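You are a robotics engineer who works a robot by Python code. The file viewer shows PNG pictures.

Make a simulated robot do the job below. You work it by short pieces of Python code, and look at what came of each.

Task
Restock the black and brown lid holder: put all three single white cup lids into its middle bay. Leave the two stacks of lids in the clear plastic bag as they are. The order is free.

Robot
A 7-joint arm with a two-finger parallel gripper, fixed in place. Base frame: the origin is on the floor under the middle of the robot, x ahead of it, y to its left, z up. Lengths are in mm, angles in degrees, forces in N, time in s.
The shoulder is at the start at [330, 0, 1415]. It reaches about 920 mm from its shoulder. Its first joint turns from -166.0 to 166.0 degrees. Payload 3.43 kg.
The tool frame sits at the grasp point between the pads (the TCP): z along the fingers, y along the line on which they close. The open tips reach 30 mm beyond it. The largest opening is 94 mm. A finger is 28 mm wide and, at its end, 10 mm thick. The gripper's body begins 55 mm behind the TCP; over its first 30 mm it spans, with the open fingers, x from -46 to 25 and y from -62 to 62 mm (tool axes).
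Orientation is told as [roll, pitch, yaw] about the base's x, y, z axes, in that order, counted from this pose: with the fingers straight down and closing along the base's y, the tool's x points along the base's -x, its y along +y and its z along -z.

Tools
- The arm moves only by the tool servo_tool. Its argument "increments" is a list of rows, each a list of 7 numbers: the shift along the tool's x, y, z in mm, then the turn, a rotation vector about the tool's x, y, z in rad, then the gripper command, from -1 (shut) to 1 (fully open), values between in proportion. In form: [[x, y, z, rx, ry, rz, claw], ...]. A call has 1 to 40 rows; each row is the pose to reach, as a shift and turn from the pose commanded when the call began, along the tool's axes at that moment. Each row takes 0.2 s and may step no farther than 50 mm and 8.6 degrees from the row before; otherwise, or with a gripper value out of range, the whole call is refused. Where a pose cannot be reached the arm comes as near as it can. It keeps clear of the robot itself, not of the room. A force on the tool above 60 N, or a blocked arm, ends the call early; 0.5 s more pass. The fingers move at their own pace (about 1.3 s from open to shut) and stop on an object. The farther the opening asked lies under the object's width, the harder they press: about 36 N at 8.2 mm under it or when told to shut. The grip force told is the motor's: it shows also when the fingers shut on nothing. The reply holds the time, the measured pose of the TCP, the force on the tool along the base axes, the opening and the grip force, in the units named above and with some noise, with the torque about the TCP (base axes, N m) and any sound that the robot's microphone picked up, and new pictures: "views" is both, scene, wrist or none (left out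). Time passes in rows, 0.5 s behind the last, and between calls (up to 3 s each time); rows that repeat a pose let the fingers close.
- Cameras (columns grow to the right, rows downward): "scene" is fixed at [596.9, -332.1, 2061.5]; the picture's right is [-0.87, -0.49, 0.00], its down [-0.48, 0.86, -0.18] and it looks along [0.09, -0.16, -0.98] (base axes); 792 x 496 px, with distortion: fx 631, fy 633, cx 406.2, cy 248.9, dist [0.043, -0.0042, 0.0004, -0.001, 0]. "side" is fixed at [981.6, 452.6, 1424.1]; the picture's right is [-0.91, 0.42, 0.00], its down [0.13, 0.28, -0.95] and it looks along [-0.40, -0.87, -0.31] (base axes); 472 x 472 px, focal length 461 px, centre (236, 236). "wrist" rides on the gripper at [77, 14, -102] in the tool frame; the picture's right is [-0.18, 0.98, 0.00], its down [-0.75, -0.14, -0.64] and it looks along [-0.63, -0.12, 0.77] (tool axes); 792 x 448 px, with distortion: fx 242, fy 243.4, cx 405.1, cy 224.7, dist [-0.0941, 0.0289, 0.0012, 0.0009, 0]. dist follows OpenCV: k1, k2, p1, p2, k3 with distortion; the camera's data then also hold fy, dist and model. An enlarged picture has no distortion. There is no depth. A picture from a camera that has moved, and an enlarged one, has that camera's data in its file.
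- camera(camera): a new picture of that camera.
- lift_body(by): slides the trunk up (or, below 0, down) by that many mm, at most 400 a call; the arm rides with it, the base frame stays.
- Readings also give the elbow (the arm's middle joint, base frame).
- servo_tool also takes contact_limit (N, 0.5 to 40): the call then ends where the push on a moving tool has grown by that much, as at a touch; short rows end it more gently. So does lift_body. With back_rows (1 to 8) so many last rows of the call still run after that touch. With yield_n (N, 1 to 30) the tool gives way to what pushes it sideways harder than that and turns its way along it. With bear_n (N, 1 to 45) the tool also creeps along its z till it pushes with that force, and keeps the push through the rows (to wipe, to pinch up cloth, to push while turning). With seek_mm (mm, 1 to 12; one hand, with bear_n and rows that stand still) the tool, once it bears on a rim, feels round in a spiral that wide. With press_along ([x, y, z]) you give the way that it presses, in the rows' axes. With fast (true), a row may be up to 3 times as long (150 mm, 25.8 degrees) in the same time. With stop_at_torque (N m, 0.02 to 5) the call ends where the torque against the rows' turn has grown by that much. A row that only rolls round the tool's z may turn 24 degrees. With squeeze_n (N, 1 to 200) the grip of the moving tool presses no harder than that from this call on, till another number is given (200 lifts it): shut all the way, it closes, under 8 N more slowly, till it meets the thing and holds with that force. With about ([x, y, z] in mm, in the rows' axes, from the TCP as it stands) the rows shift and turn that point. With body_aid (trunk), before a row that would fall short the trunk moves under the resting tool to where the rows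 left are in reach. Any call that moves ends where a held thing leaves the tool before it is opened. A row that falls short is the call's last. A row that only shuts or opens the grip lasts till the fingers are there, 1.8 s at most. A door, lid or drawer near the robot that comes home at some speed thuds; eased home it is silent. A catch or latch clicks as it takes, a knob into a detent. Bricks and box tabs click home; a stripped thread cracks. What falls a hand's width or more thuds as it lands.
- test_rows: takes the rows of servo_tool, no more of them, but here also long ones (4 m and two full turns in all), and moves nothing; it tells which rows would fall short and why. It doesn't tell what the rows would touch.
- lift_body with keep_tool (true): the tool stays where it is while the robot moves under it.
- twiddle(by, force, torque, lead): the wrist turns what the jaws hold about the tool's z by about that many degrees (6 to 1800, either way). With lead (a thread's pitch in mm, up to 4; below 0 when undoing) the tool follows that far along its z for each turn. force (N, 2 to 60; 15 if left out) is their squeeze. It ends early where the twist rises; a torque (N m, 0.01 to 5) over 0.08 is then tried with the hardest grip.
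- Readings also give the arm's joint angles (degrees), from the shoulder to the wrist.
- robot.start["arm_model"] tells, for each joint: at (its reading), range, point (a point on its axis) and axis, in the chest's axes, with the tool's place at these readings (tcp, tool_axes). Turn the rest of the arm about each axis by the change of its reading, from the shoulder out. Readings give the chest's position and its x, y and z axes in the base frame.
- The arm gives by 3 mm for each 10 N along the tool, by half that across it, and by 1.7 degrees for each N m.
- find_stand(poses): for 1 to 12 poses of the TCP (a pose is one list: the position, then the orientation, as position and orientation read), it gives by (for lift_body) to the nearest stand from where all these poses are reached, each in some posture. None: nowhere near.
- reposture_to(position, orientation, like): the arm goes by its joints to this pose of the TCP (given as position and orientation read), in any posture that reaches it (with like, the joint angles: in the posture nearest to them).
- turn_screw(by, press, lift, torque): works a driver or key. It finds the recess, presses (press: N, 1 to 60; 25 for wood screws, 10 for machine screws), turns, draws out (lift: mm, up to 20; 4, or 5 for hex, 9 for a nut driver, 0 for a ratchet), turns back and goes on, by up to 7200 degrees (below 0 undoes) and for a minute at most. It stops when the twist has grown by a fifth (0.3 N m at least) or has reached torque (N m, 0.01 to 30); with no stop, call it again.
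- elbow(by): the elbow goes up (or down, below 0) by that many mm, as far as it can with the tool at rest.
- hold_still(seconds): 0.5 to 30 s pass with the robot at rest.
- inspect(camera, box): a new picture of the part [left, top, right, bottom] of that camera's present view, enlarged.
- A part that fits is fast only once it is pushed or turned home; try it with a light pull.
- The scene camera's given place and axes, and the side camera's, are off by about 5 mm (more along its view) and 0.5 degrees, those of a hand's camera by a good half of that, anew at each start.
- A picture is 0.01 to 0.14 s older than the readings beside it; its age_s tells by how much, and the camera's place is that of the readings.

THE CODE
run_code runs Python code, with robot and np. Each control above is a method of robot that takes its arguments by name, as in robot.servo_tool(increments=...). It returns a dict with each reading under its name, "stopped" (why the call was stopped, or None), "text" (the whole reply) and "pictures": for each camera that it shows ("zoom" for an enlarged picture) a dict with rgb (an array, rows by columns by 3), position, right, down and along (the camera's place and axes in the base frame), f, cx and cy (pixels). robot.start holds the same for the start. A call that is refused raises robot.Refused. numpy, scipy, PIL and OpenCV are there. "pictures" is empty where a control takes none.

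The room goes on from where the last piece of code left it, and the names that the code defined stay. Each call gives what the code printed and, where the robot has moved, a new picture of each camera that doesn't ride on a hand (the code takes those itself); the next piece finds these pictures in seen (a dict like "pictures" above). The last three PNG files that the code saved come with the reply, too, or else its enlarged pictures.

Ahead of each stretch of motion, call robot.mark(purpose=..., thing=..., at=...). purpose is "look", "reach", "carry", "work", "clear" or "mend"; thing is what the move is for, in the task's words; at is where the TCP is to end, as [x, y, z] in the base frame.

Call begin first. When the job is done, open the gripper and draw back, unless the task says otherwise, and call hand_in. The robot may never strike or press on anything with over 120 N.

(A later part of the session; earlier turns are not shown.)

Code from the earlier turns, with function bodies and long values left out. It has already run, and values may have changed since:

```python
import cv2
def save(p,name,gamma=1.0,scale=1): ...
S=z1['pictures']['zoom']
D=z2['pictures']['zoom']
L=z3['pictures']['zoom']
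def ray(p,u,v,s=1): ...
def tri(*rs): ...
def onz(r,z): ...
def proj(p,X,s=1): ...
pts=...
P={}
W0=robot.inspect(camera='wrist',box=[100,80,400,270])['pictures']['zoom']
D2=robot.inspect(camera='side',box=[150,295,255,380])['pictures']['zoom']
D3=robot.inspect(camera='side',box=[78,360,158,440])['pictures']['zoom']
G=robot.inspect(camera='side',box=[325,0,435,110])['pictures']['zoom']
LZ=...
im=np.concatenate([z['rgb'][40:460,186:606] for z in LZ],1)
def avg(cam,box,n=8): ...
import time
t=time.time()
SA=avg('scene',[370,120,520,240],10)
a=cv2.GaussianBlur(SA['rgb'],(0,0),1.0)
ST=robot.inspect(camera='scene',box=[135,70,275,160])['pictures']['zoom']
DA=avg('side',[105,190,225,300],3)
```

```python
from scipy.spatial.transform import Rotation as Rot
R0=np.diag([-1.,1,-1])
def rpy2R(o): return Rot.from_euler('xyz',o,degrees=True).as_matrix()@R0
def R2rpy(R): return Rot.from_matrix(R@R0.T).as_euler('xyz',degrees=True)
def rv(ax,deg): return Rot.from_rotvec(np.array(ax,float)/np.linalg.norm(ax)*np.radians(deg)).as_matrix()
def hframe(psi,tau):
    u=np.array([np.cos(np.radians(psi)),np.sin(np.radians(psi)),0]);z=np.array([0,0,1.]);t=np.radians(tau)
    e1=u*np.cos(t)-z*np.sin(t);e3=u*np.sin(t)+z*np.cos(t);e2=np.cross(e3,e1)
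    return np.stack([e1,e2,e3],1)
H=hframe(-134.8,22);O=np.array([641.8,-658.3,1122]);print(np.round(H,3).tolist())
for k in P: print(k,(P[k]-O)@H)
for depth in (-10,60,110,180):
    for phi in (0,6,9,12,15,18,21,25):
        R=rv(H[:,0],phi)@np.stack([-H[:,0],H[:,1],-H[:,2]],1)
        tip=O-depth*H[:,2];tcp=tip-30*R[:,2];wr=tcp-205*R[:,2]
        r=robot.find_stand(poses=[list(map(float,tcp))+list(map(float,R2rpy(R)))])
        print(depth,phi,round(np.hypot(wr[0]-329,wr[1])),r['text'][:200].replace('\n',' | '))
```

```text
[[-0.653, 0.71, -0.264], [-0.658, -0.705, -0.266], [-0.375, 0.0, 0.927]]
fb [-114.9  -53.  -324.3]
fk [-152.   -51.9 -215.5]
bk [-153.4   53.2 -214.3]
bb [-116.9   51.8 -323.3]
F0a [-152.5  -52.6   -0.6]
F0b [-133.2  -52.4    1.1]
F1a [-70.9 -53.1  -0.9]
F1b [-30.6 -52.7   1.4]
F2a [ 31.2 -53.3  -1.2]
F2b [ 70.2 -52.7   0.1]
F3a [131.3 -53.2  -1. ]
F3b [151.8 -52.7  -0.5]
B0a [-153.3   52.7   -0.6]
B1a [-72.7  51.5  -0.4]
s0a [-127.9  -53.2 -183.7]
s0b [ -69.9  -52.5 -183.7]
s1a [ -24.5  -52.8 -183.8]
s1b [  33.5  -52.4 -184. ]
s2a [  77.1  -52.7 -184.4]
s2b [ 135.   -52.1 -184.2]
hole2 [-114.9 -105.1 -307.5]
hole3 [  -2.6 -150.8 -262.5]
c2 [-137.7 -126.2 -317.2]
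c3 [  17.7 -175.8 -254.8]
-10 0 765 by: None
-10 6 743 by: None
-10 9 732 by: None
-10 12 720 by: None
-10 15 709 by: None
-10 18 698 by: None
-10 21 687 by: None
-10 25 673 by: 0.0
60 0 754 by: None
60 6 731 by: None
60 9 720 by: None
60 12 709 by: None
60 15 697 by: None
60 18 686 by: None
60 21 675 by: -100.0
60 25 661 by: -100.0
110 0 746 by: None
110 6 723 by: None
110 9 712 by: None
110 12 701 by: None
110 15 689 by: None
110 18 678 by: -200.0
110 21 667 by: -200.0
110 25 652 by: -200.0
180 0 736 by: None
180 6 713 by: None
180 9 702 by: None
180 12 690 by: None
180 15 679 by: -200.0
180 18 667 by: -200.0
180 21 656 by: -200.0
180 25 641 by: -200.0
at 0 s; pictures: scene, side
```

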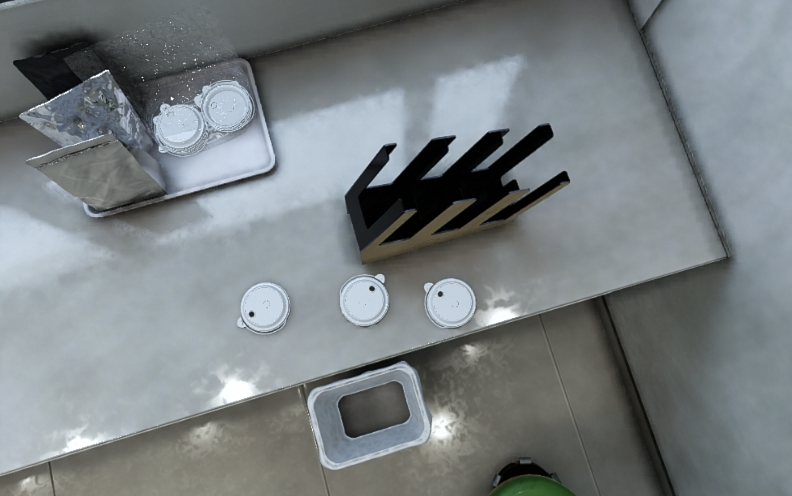

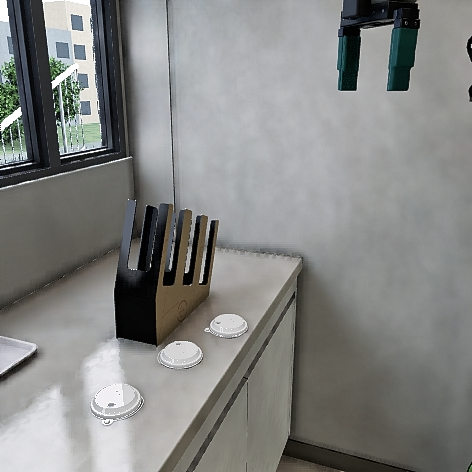

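```python
from scipy.optimize import least_squares
from scipy.ndimage import map_coordinates, gaussian_filter
def corr(p,d):
    # d: shift (cam axes, mm), turn (cam axes, deg)
    q=dict(p);C=np.stack([p['right'],p['down'],p['along']],1)
    q['position']=p['position']+C@d[:3]
    C2=C@Rot.from_rotvec(np.radians(d[3:])).as_matrix()
    q['right'],q['down'],q['along']=C2.T
    return q
obs=[] # name, cam, pic, uv, scale
for k,(a,b) in pts.items():
    if k in('fb','fk','bk','bb','F0a','F1a','F2a','F3a','F1b','F2b','B0a','B1a'):
        obs+= [(k,'scene',S,a,2,2.),(k,'side',D,b,3,3.)]
obs+=[('fb','wrist',W0,(1074,470),2,2.),('fk','wrist',W0,(1001,558),2,2.),('bk','wrist',W0,(957,662),2,3.),
('fl','wrist',W0,(616,232),2,2.),('fl','side',D,(912,820),3,3.),('fl','scene',S,(1049,680),2,6.),
('hole2','scene',L,(428.5,217),1,.7),('hole2','side',D2,(254,528),2,1.5),('hole2','wrist',W0,(1083.5,421),2,1.),
('hole3','scene',L,(622,232),1,.7),('hole3','side',D2,(613,339),2,1.5),('hole3','wrist',W0,(917,261),2,1.),
('hole1','scene',L,(88.5,288.5),1,.7),('hole1','side',D3,(390,528),2,2),('hole1','wrist',W0,(1366.5,596),2,1.),
('c2','scene',L,(401,258),1,.7),('c2','side',D2,(283,598),2,1.5),('c2','wrist',W0,(1131,416),2,1.5),
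('c3','scene',L,(664,259),1,.7),('c3','side',D2,(728,323),2,1.5),('c3','wrist',W0,(894,203),2,1.5),
('c1','scene',L,(130.5,260.5),1,.7),('c1','side',D3,(453,396),2,2),('c1','wrist',W0,(1324,585),2,1.5)]
names=sorted({o[0] for o in obs});cams=['scene','side','wrist']
X0=np.array([tri(*[ray(o[2],*o[3],o[4]) for o in obs if o[0]==n])[0] for n in names])
sig=np.array([4,4,7,.4,.4,.4]*2+[2,2,3,.2,.2,.2])
def res(x):
    r=list(x[:18]/sig);X=x[18:].reshape(-1,3)
    for n,c,p,uv,s,sg in obs:
        i=cams.index(c);r+=list((proj(corr(p,x[6*i:6*i+6]),X[names.index(n)],s)[0]-uv)/sg)
    return np.array(r)
sol=least_squares(res,np.r_[np.zeros(18),X0.ravel()],loss='soft_l1')
np.set_printoptions(precision=2,suppress=True)
CD=sol.x[:18].reshape(3,6);print(CD,np.sqrt(np.mean(sol.fun**2)))
Q=dict(zip(names,sol.x[18:].reshape(-1,3)))
for n in names:print(n,Q[n])
```

```text
[[ 2.19  1.18 -7.93  0.3   0.09  0.55]
 [-3.05 -2.85  1.18 -0.11 -0.13 -0.23]
 [ 0.45 -0.53  1.96  0.14  0.09 -0.17]] 0.4213617025672268
B0a [ 780.51 -603.13 1176.26]
B1a [ 726.62 -656.07 1146.02]
F0a [ 705.3  -527.66 1177.02]
F1a [ 651.23 -581.5  1145.86]
F1b [ 624.01 -609.05 1132.73]
F2a [ 583.66 -649.11 1107.02]
F2b [ 557.68 -675.69 1093.5 ]
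F3a [ 517.58 -715.7  1069.41]
bb [ 842.01 -541.15  860.96]
bk [ 838.3  -546.79  976.74]
c1 [ 884.57 -312.53  875.92]
c2 [ 727.6  -400.87  876.05]
c3 [ 572.99 -484.53  875.44]
fb [ 766.25 -466.58  860.51]
fk [ 762.72 -471.69  976.88]
fl [ 559.5  -673.88  859.59]
hole1 [ 899.48 -283.14  876.55]
hole2 [ 724.73 -433.61  876.69]
hole3 [ 606.09 -487.12  876.72]
at 0 s; pictures: none, as the robot has not moved
```

```python
Sc,Dc,Wc=corr(S,CD[0]),corr(D,CD[1]),corr(W0,CD[2])
SAc,DAc=corr(SA,CD[0]),corr(DA,CD[1])
H=hframe(-134.9,22.1)
O=(Q['F1b']+Q['F2a'])/2+53*H[:,1]
print(O)
for k in Q: print(k,(Q[k]-O)@H)
def rect(p,org,ax,ay,xr,yr,k=4,gamma=0.6,grid=10,gain=1):
    xs=np.arange(xr[0],xr[1],1/k);ys=np.arange(yr[1],yr[0],-1/k)
    X,Y=np.meshgrid(xs,ys);Pw=org+X[...,None]*ax+Y[...,None]*ay
    uv=proj(p,Pw.reshape(-1,3)).reshape(X.shape+(2,)).astype(np.float32)
    im=cv2.remap(p['rgb'].astype(np.float32),uv[...,0],uv[...,1],cv2.INTER_CUBIC)
    im=(255*(np.clip(im*gain,0,255)/255)**gamma).astype(np.uint8).copy()
    if grid:
        ov=im.copy()
        for x in np.arange(np.ceil(xr[0]/grid)*grid,xr[1],grid):
            c=int(round((x-xr[0])*k));cv2.line(ov,(c,0),(c,im.shape[0]),(255,0,0),1);cv2.putText(im,str(int(x)),(c+1,12),0,0.38,(255,255,0),1)
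        for y in np.arange(np.ceil(yr[0]/grid)*grid,yr[1],grid):
            c=int(round((yr[1]-y)*k));cv2.line(ov,(0,c),(im.shape[1],c),(255,0,0),1);cv2.putText(im,str(int(y)),(1,c-1),0,0.38,(255,255,0),1)
        im=(0.7*im+0.3*ov).astype(np.uint8)
    return im
e1,e2,e3=H.T
a=[rect(p,O-53*e2,e1,e3,(-80,80),(-225,15),k=4) for p in (Sc,DAc,Wc)]
save(np.concatenate(a,1),'a.png')
a=[rect(p,O-154*e1,e2,e3,(-65,65),(-225,15),k=4,gamma=.45) for p in (Sc,DAc)]+[rect(Sc,O+50*e2,e1,e3,(-80,80),(-225,15),k=4,gamma=.45)]
save(np.concatenate(a,1),'b.png')
save(rect(SAc,O-1*e3,e1,e2,(-110,70),(-60,60),k=8,gamma=.4,gain=1.5),'c.png')
```

```text
[ 641.38 -666.49 1119.87]
B0a [-153.79   53.83   -1.59]
B1a [-72.42  53.02  -1.18]
F0a [-154.42  -52.71   -1.02]
F1a [-72.   -53.01  -1.19]
F1b [-31.18 -52.85   1.21]
F2a [ 31.18 -53.15  -1.21]
F2b [ 70.7  -52.8    0.25]
F3a [132.25 -52.96  -0.76]
bb [-116.07   53.64 -326.57]
bk [-153.5    54.99 -216.81]
c1 [-299.57  -77.59 -384.95]
c2 [-138.99 -126.43 -319.59]
c3 [  17.27 -176.89 -256.81]
fb [-115.29  -52.66 -326.75]
fk [-153.41  -51.56 -216.62]
fl [ 156.32  -52.78 -217.45]
hole1 [-328.84  -87.78 -396.15]
hole2 [-115.86 -105.35 -309.51]
hole3 [  -3.16 -151.62 -263.72]
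at 0 s; pictures: a.png, b.png, c.png
```

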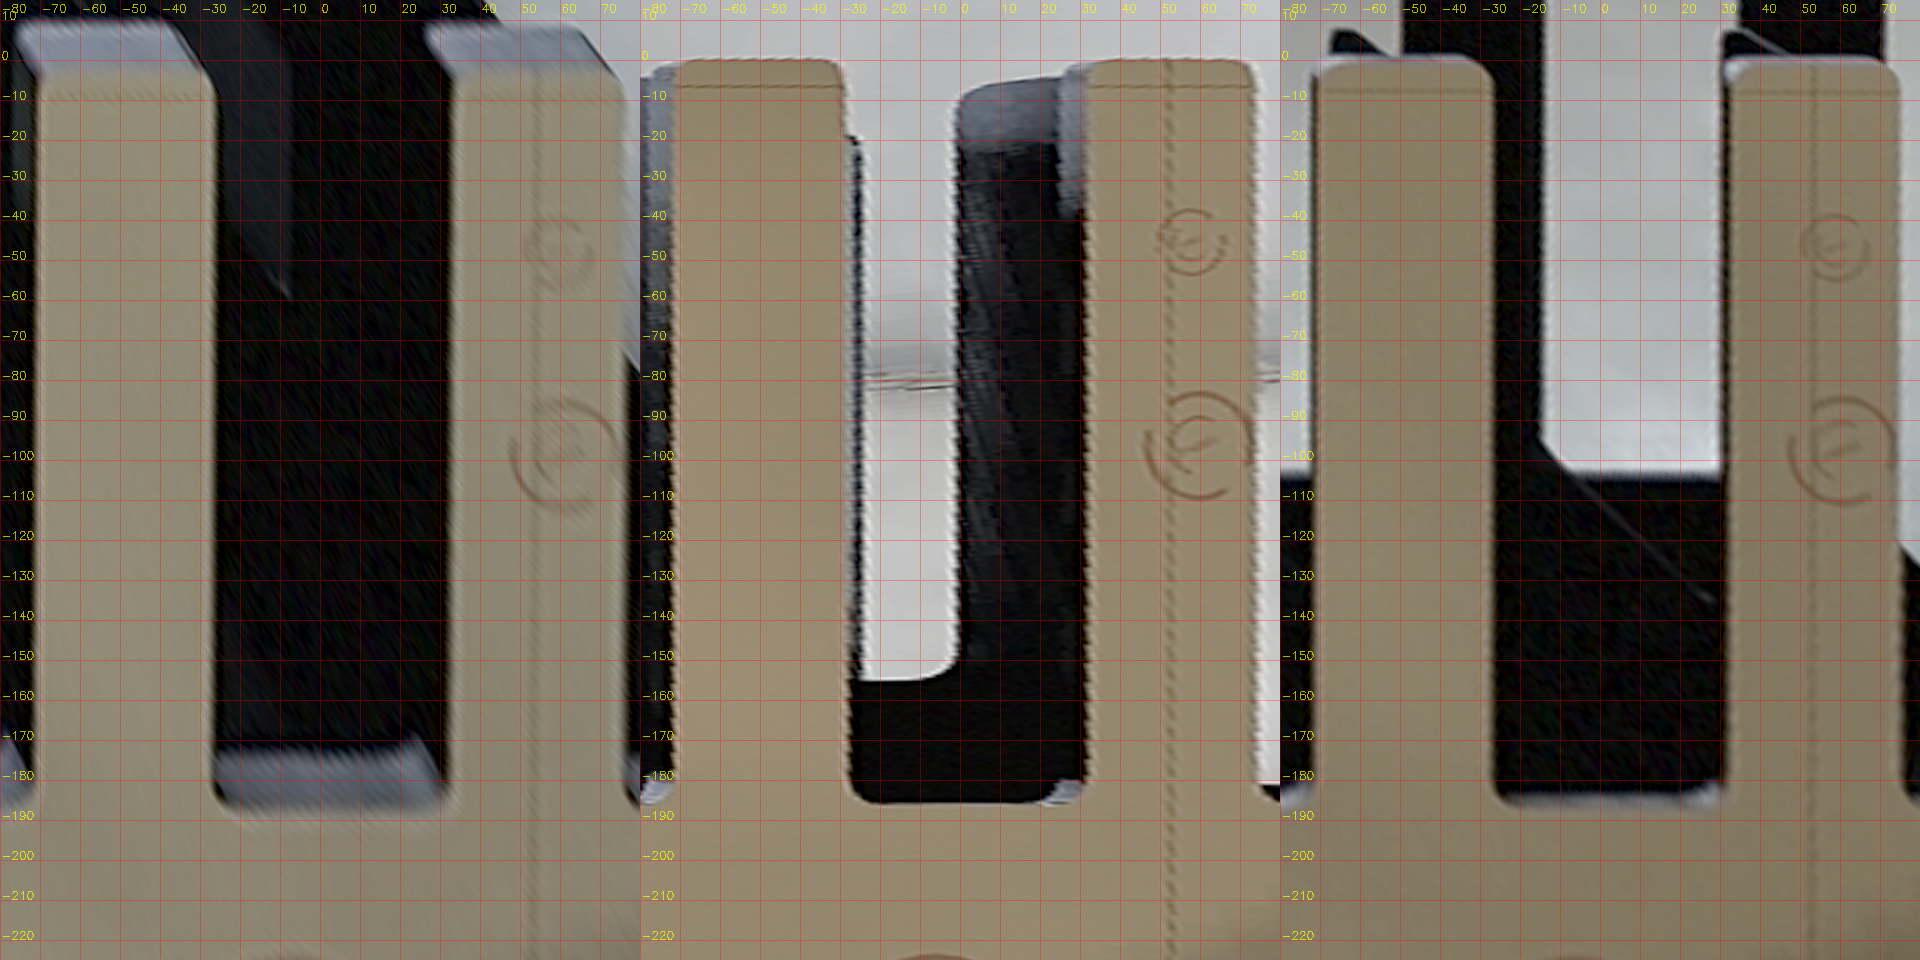

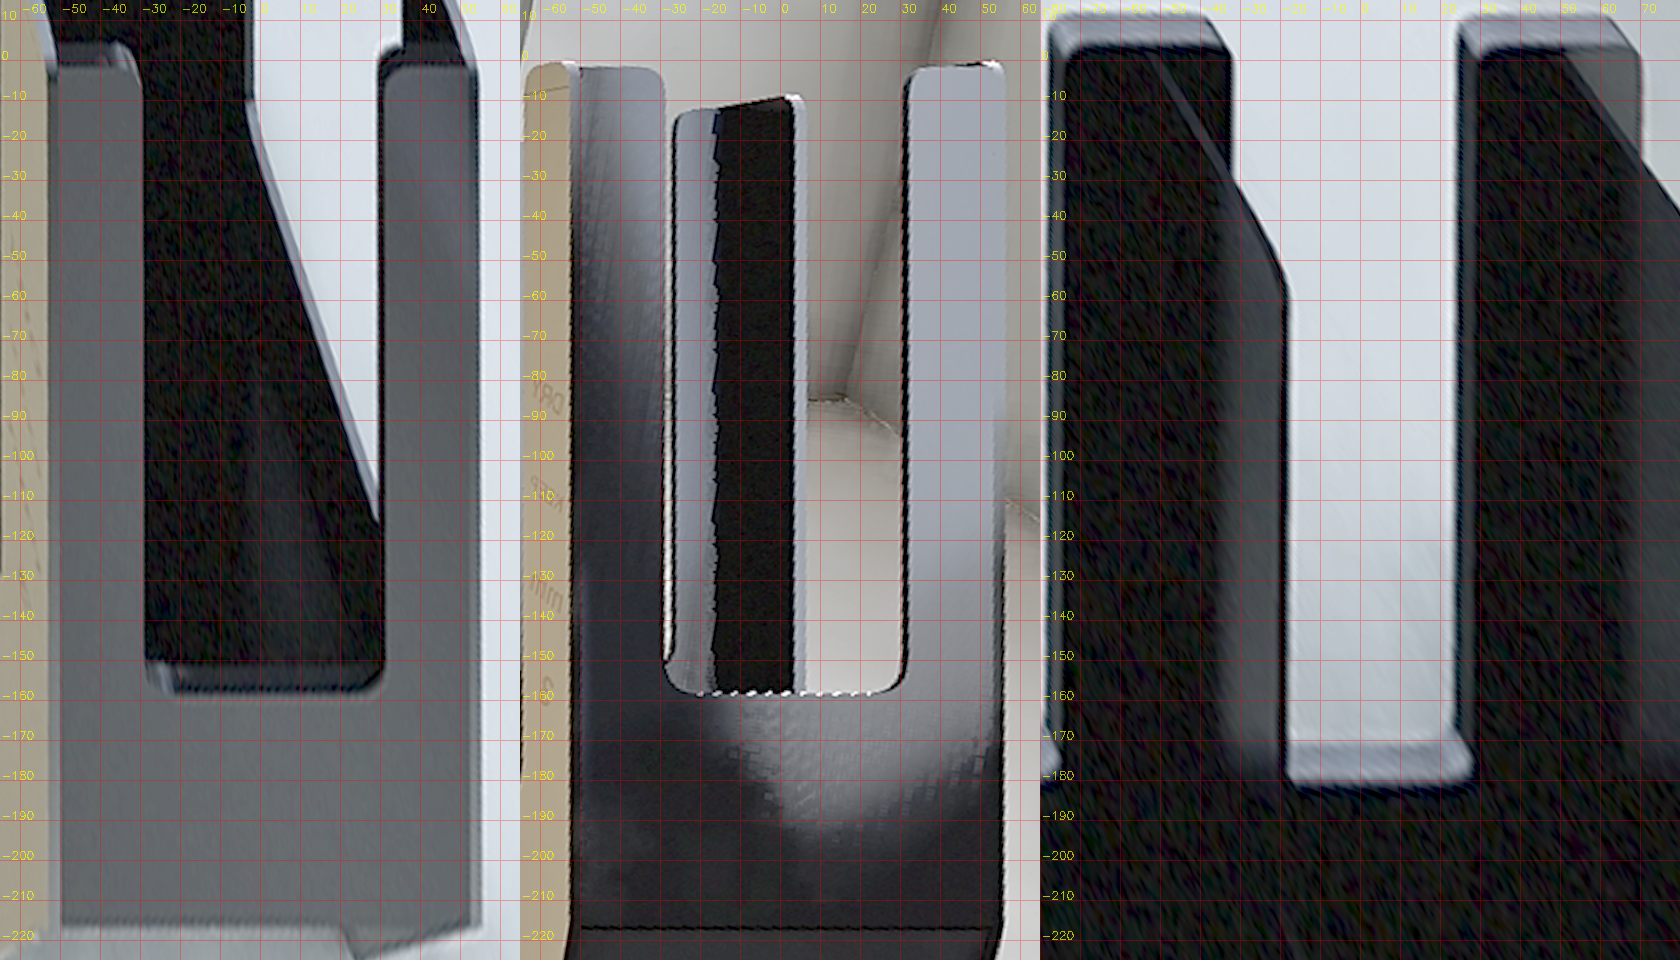

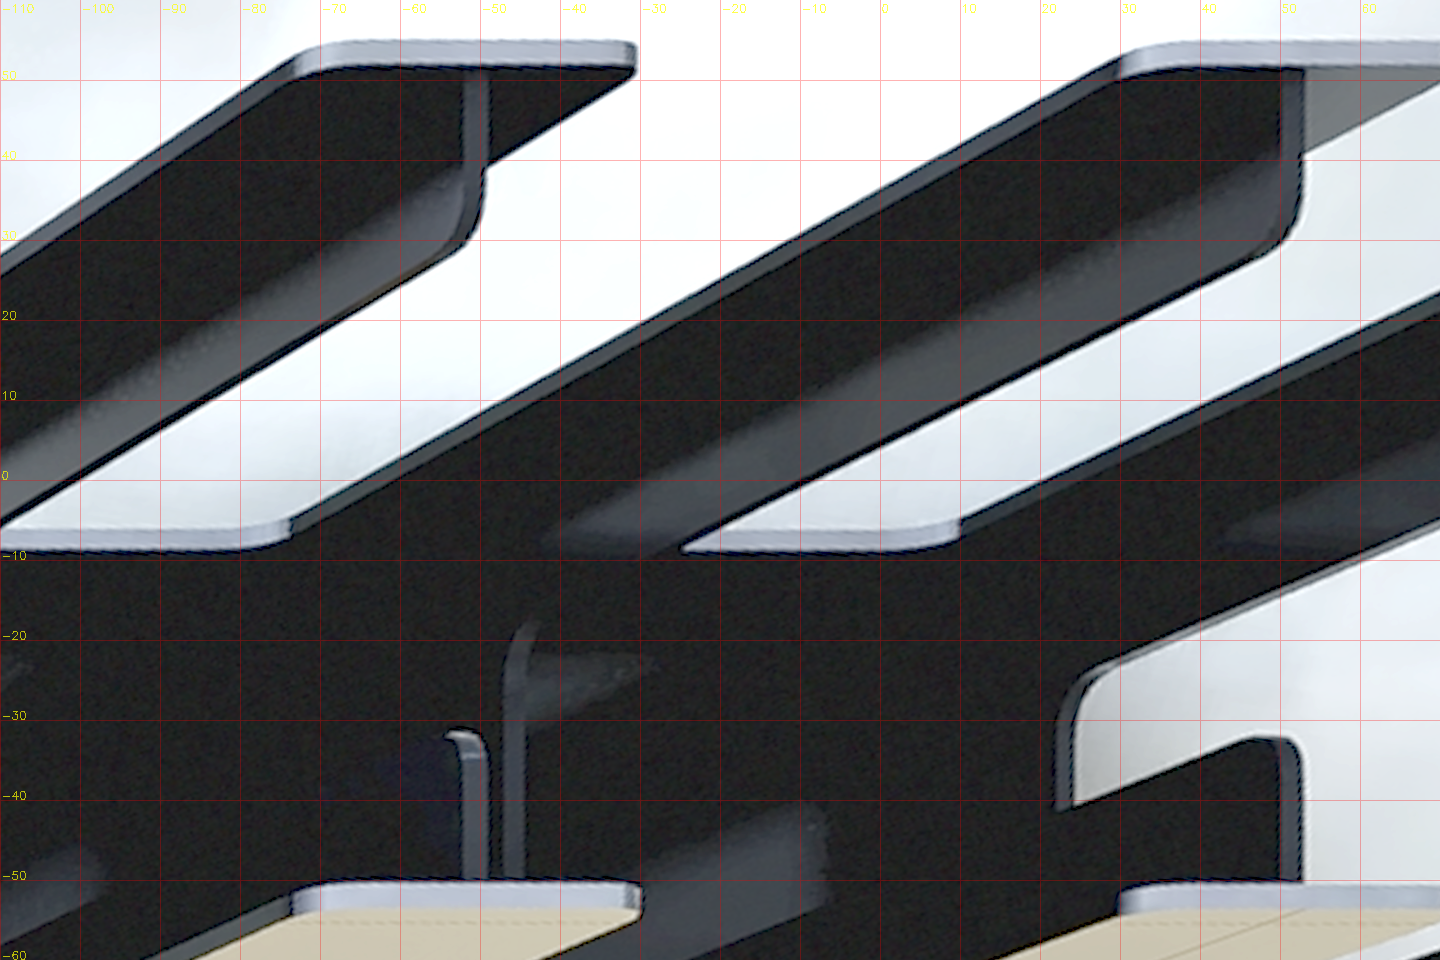

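```python
ex,ey,ez=np.eye(3)
ZT=860.3
LZc=[corr(z,CD[0]) for z in LZ]
def edgefit(p,c,z,r,angs,win=1.5,sign=-1,sm=0.8):
    g=gaussian_filter(p['rgb'].astype(float).mean(2),sm);out=[]
    for a in np.radians(angs):
        rr=np.arange(r-win,r+win,0.05);d=np.array([np.cos(a),np.sin(a),0])
        X=np.r_[c[:2],z]+rr[:,None]*d;uv=proj(p,X)
        v=map_coordinates(g,[uv[:,1],uv[:,0]],order=3);gr=sign*np.gradient(v);out.append(X[np.argmax(gr),:2])
    out=np.array(out)
    s=least_squares(lambda x:np.linalg.norm(out-x[:2],axis=1)-x[2],np.r_[c[:2],r],loss='soft_l1',f_scale=.2)
    return s.x,np.median(np.abs(s.fun))
LC={};TH={}
for i in (1,2,3):
    h,c=Q['hole%d'%i],Q['c%d'%i];d=(h-c)[:2];th=np.degrees(np.arctan2(d[1],d[0]));c0=c[:2]+d/np.linalg.norm(d)*6.3
    x,e=edgefit(LZc[i-1],c0,ZT+.5,46.3,th+np.arange(135,340,4))
    LC[i]=x[:2];TH[i]=th;print(i,c0,x,e,th)
a=[rect(LZc[1],np.r_[LC[2],ZT+.5],rv(ez,TH[2]-45)@ex,rv(ez,TH[2]-45)@ey,(-60,60),(-60,60),k=8,gamma=1.5,grid=5)]
save(a[0],'a.png')
D3c=corr(D3,CD[1]);D2c=corr(D2,CD[1])
def drawcirc(im,p,s,c,R,r,col):
    a=np.radians(np.arange(0,360,4));X=c+r*(np.cos(a)[:,None]*R[:,0]+np.sin(a)[:,None]*R[:,1])
    for u,v in proj(p,X,s): cv2.circle(im,(int(round(u)),int(round(v))),1,col,-1)
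def big(p,s,gamma=1): return cv2.resize((255*(p['rgb']/255.)**gamma).astype(np.uint8),None,fx=s,fy=s,interpolation=cv2.INTER_CUBIC)
im=big(D3c,3,1.8)
for r,h,col in ((46.4,.5,(255,0,0)),(45.2,1,(0,0,255)),(45,7,(0,160,0)),(37.5,16.3,(255,0,255))):
    drawcirc(im,D3c,3,np.r_[LC[1],ZT+h],np.eye(3),r,col)
save(im[350:1200,150:1250],'b.png')
```

```text
1 [ 887.42 -306.91] [ 887.85 -307.08   46.97] 0.06268693019424632 63.10381067684211
2 [ 727.05 -407.14] [ 727.3  -407.24   47.  ] 0.025845951144741974 -95.01104805174386
3 [ 579.27 -485.02] [ 579.6  -484.71   46.98] 0.04526391789385542 -4.475793364679613
at 0 s; pictures: a.png, b.png
```

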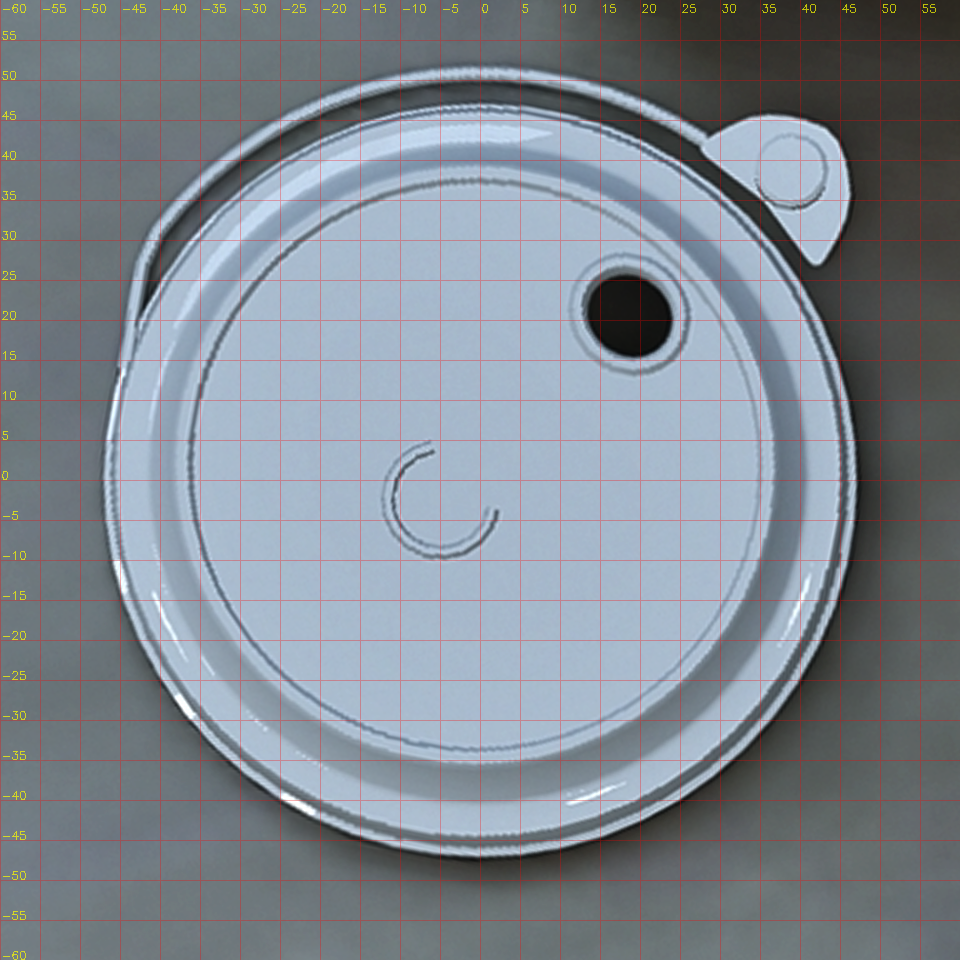

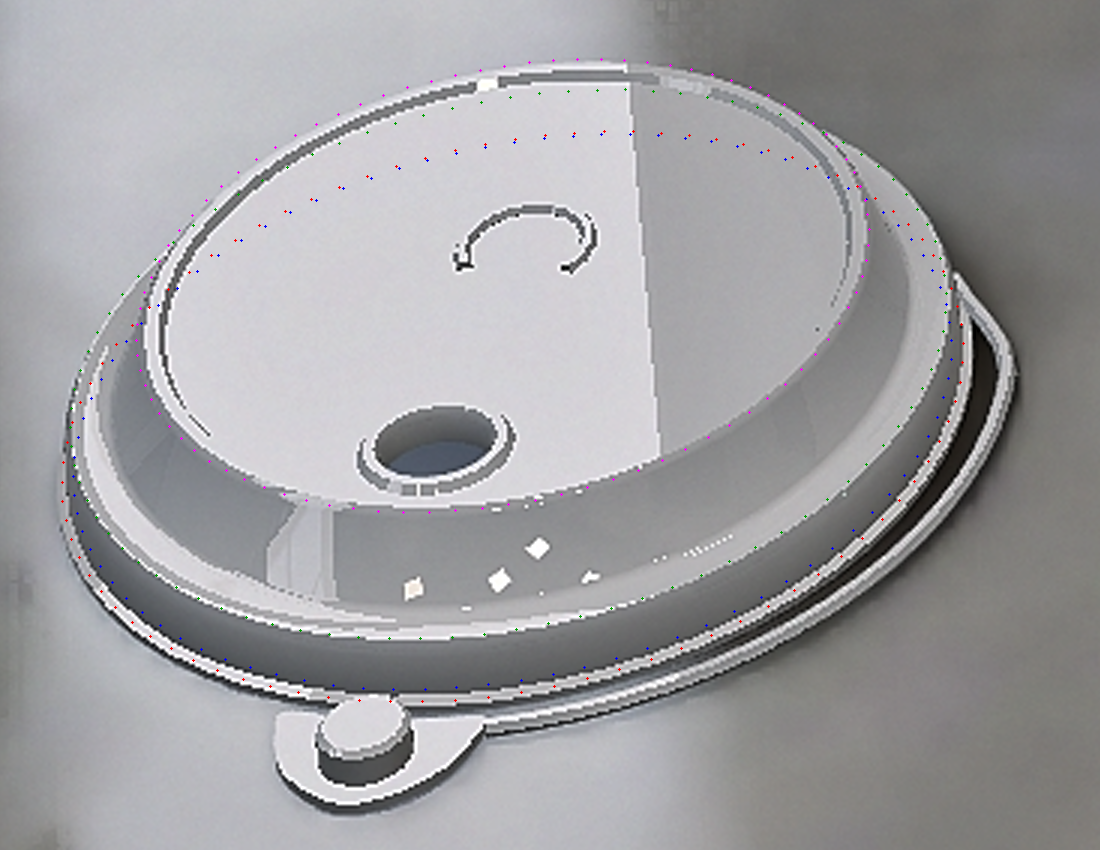

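```python
from scipy.spatial.transform import Slerp, RotationSpline
from scipy.interpolate import CubicSpline
O=O+0.7*e2+0.7*e1
def pose(r): return np.array(r['position'],float),rpy2R(r['orientation'])
cur=[np.array(robot.start['position'],float),rpy2R(robot.start['orientation'])]
def rows(poses,claw,base=None):
    p0,Rb=base or cur;out=[]
    cl=np.broadcast_to(claw,(len(poses),))
    for (p,R),c in zip(poses,cl):
        out.append([float(v) for v in np.r_[Rb.T@(p-p0),Rot.from_matrix(Rb.T@R).as_rotvec(),c]])
    return out
def baypose(c1,c2,c3,phi):
    R=rv(e1,phi)@np.stack([e1,-e2,-e3],1)
    tip=O+H@np.array([c1,c2,c3]);return tip-30*R[:,2],R
def lidpose(i,yaw,h): return np.r_[LC[i],ZT+30+h],rpy2R([0,0,yaw])
print(baypose(0,-10,50,45)[0],R2rpy(baypose(0,-10,50,45)[1]))
up=np.array([0,0,150.])
for seq in ([(1,18.1),(3,-49.5)],[(3,-49.5),(2,40)],[(1,18.1),(2,-140)]):
    ps=[]
    for i,y in seq:
        ps+=[lidpose(i,y,60),lidpose(i,y,2),lidpose(i,y,100),baypose(0,-90,50,45),baypose(0,-10,50,45),baypose(0,-10,-148,45),baypose(0,-130,-60,45)]
    r=robot.test_rows(increments=rows([(p+up,R) for p,R in ps],1));print(seq,r['text'])
```

```text
[ 600.4  -664.39 1185.59] [-45.  -22.1  45.1]
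[(1, 18.1), (3, -49.5)] every row is in reach
[(3, -49.5), (2, 40)] every row is in reach
[(1, 18.1), (2, -140)] every row is in reach
at 0 s; pictures: scene, side
```

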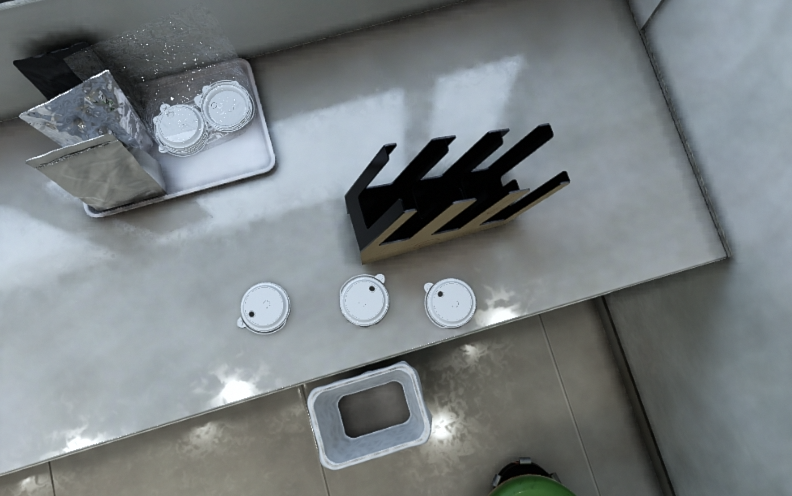

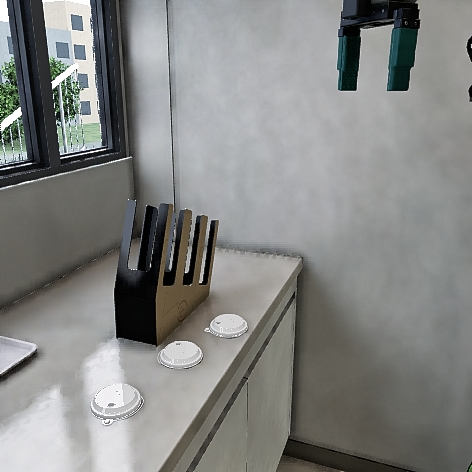

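```python
def fl(p): return [round(float(v),1) for v in p]
robot.mark(purpose='reach',thing='single white cup lid',at=fl(lidpose(1,18.1,2)[0]))
r=robot.lift_body(by=-150);print(r['text'])
cur=list(pose(r));R1=r
G1=robot.inspect(camera='side',box=[300,0,472,172])['pictures']['zoom'];save(G1,'a.png',0.6,3)
W1=robot.inspect(camera='wrist',box=[40,80,400,290])['pictures']['zoom'];save(W1,'b.png',1,2)
```

```text
clock: 2.5
position: [533.1, -84.9, 1302.5]
orientation: [0.0, 0.0, -0.1]
wrist_force: [-0.2, 0.7, 0.6]
wrist_torque: [-0.03, -0.01, 0.01]
width: 94.1
gripper_force: 0.1
joint angles: [-41.8, 105.1, 51.2, 128.7, -127.7, -108.0, -98.4]
elbow: [612.3, 213.6, 1384.2]
trunk travel left (down, up): [-460.0, 150.0]
chest position: [329.6, 0.3, 1264.3]
chest axes: [[1.0, 0.0, -0.0002], [0.0, 1.0, -0.0001], [0.0002, 0.0001, 1.0]]
at 2 s; pictures: scene, side, a.png, b.png
```

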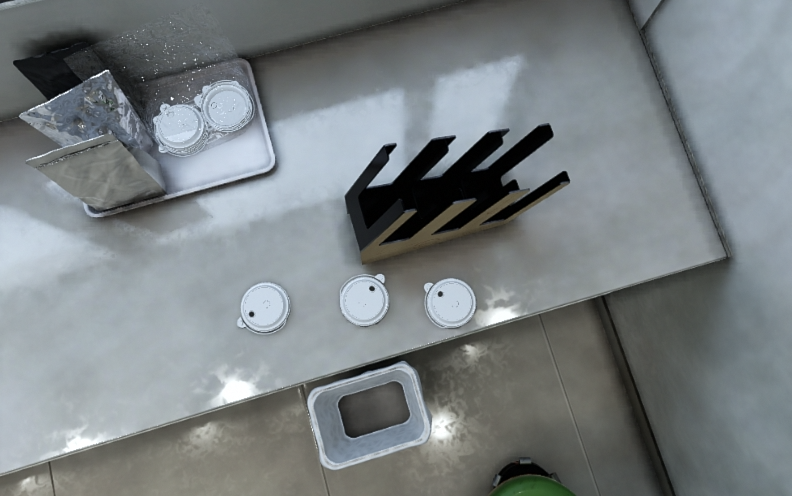

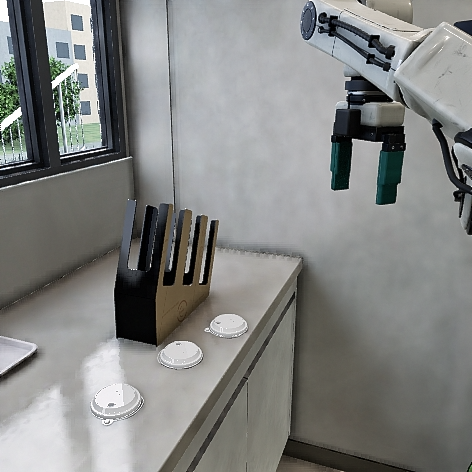

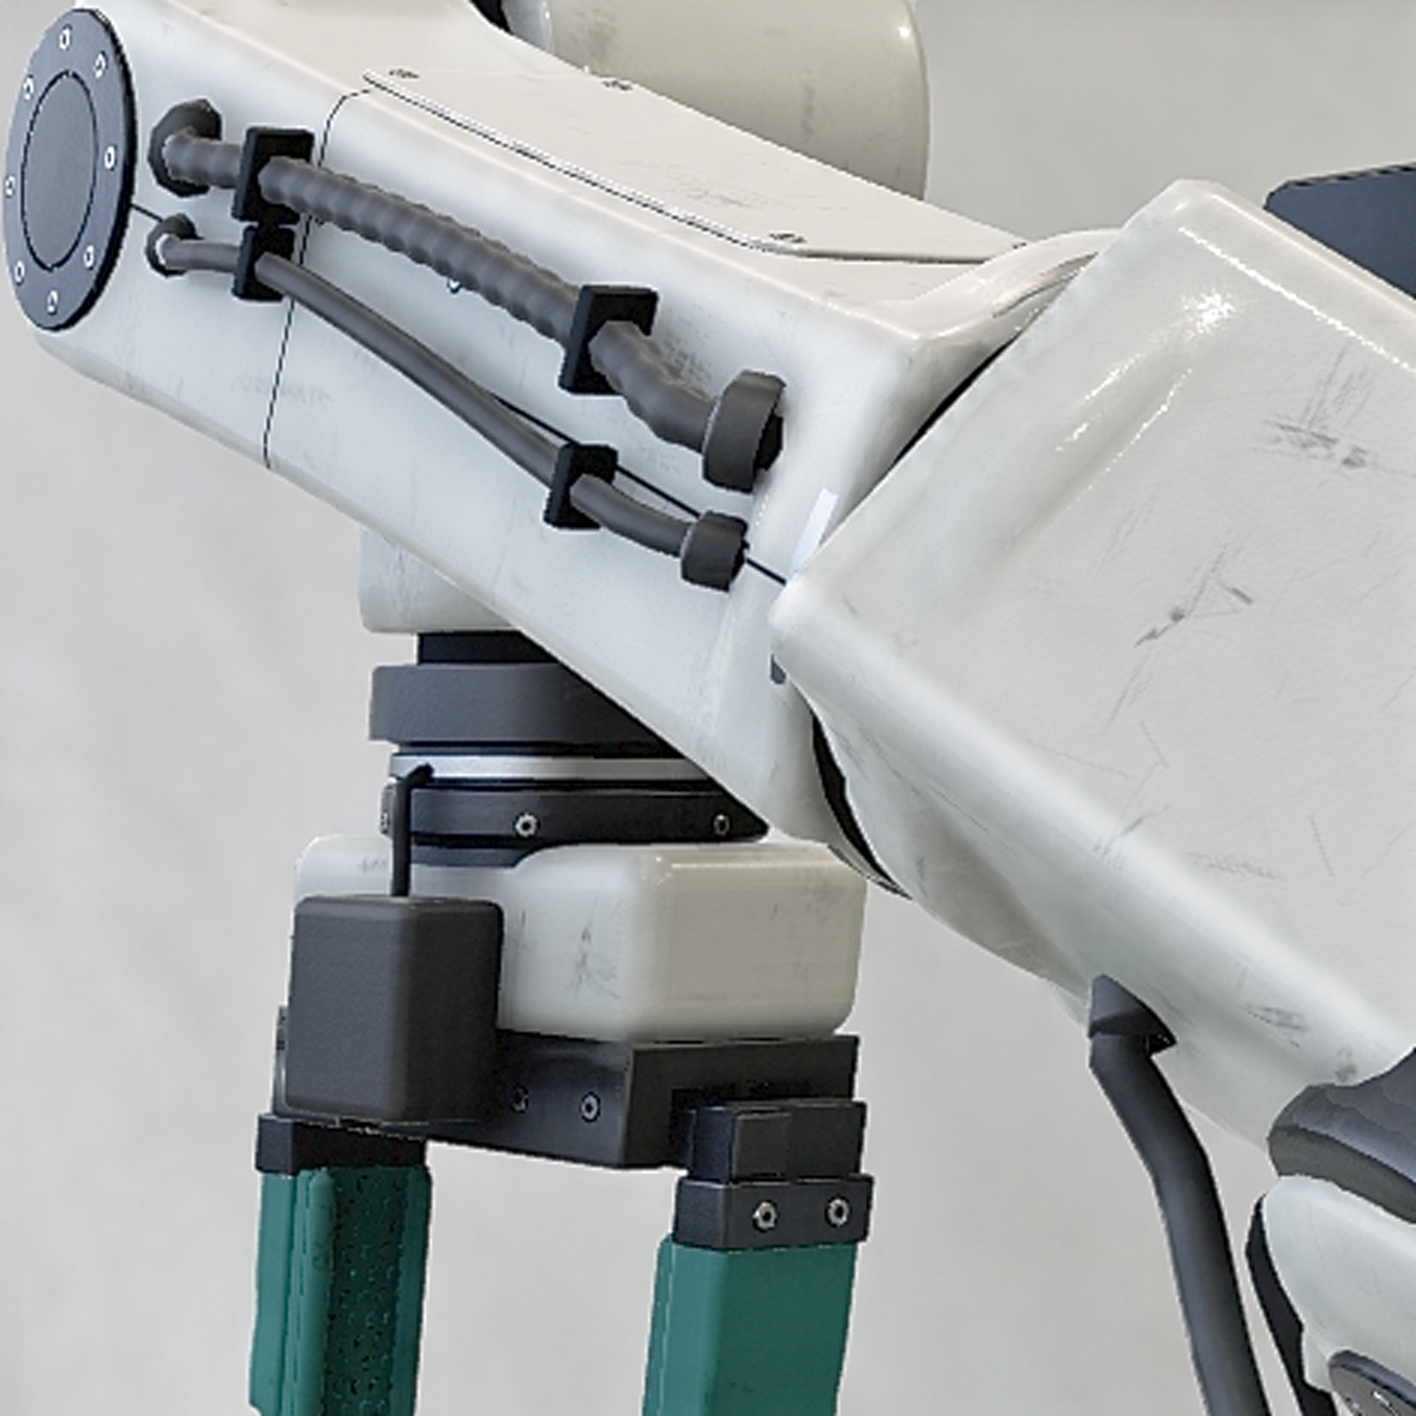

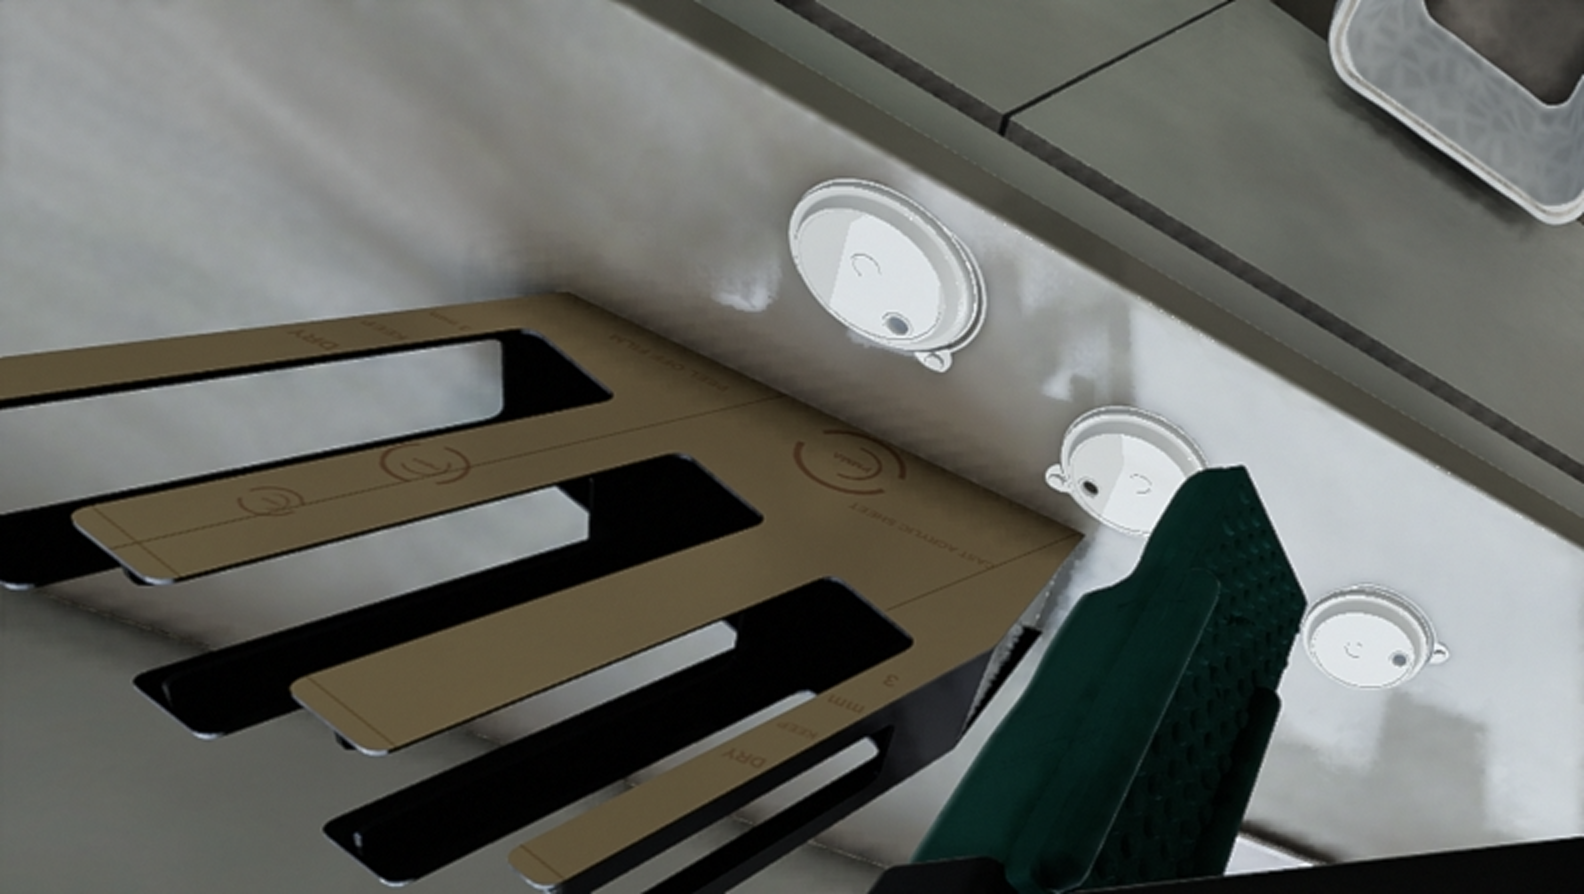

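```python
from scipy.interpolate import BSpline
def path(ctrl,vmax=45,wmax=7.5,acc=3):
    # smooth B-spline through control poses; eased timing
    n=len(ctrl);k=min(2,n-1)
    t=np.r_[[0]*k,np.linspace(0,1,n-k+1),[1]*k]
    Pp=np.array([c[0] for c in ctrl]);E=np.degrees(np.unwrap(np.radians([R2rpy(c[1]) for c in ctrl]),axis=0))
    sp=BSpline(t,np.c_[Pp,E],k);u=np.linspace(0,1,600);V=sp(u)
    Rs=Rot.from_euler('xyz',V[:,3:],degrees=True)
    dl=np.linalg.norm(np.diff(V[:,:3],axis=0),axis=1)/vmax;da=np.degrees((Rs[:-1].inv()*Rs[1:]).magnitude())/wmax
    s=np.r_[0,np.cumsum((dl**4+da**4)**.25+1e-12)]
    N=1
    while True:
        i=np.arange(N);v=np.minimum(1,np.minimum(i+.7,N-i-.5)/acc)
        if v.sum()>=s[-1]:break
        N+=1
    ss=np.cumsum(v)/v.sum()*s[-1];V=sp(np.interp(ss,s,u))
    return [(x[:3],rpy2R(x[3:])) for x in V]
def go(poses,claw,**kw):
    global cur
    r=robot.servo_tool(increments=rows(poses,claw),**kw)
    cur=list(pose(r)) if r['stopped'] else [poses[-1][0].copy(),poses[-1][1].copy()]
    print(r['text']);print('aim',poses[-1][0],R2rpy(poses[-1][1]));return r
G1c=corr(G1,CD[1]);p,R=cur
a=[rect(G1c,p+R@np.array([x,0,0]),R[:,1],-R[:,2],(-70,70),(0,150),k=4,gamma=.5) for x in (-46,-22)]+[rect(G1c,p+R@np.array([0,y,0]),R[:,0],-R[:,2],(-50,50),(0,150),k=4,gamma=.5) for y in (52,)]
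save(np.concatenate(a,1),'a.png')
ps=path([cur,lidpose(1,18.1,150),lidpose(1,18.1,28)]);print(len(ps))
r=go(ps,1);R2_=r
W2=robot.inspect(camera='wrist',box=[270,100,550,280])['pictures']['zoom'];save(W2,'b.png',1.3,2)
D4=robot.inspect(camera='side',box=[65,330,165,430])['pictures']['zoom'];save(D4,'c.png',1,2)
W2f=robot.camera(camera='wrist')['pictures']['wrist']
```

```text
16
clock: 6.1
position: [886.7, -306.9, 916.7]
orientation: [0.1, 0.2, 18.0]
wrist_force: [0.2, 0.1, -0.4]
wrist_torque: [0.0, 0.02, -0.02]
width: 94.1
gripper_force: 0.0
joint angles: [1.8, 78.1, 93.1, 45.2, -83.8, -79.7, -66.0]
elbow: [690.1, -48.4, 1187.2]
joints allow a turn about the tool's z of: [230.0, -100.0]
trunk travel left (down, up): [-460.0, 150.0]
chest position: [330.5, -0.6, 1265.3]
chest axes: [[1.0, 0.0, -0.0002], [0.0, 1.0, 0.0], [0.0002, 0.0, 1.0]]
aim [ 887.85 -307.08  918.3 ] [ 0.   0.  18.1]
at 6 s; pictures: scene, side, a.png, b.png, c.png
```

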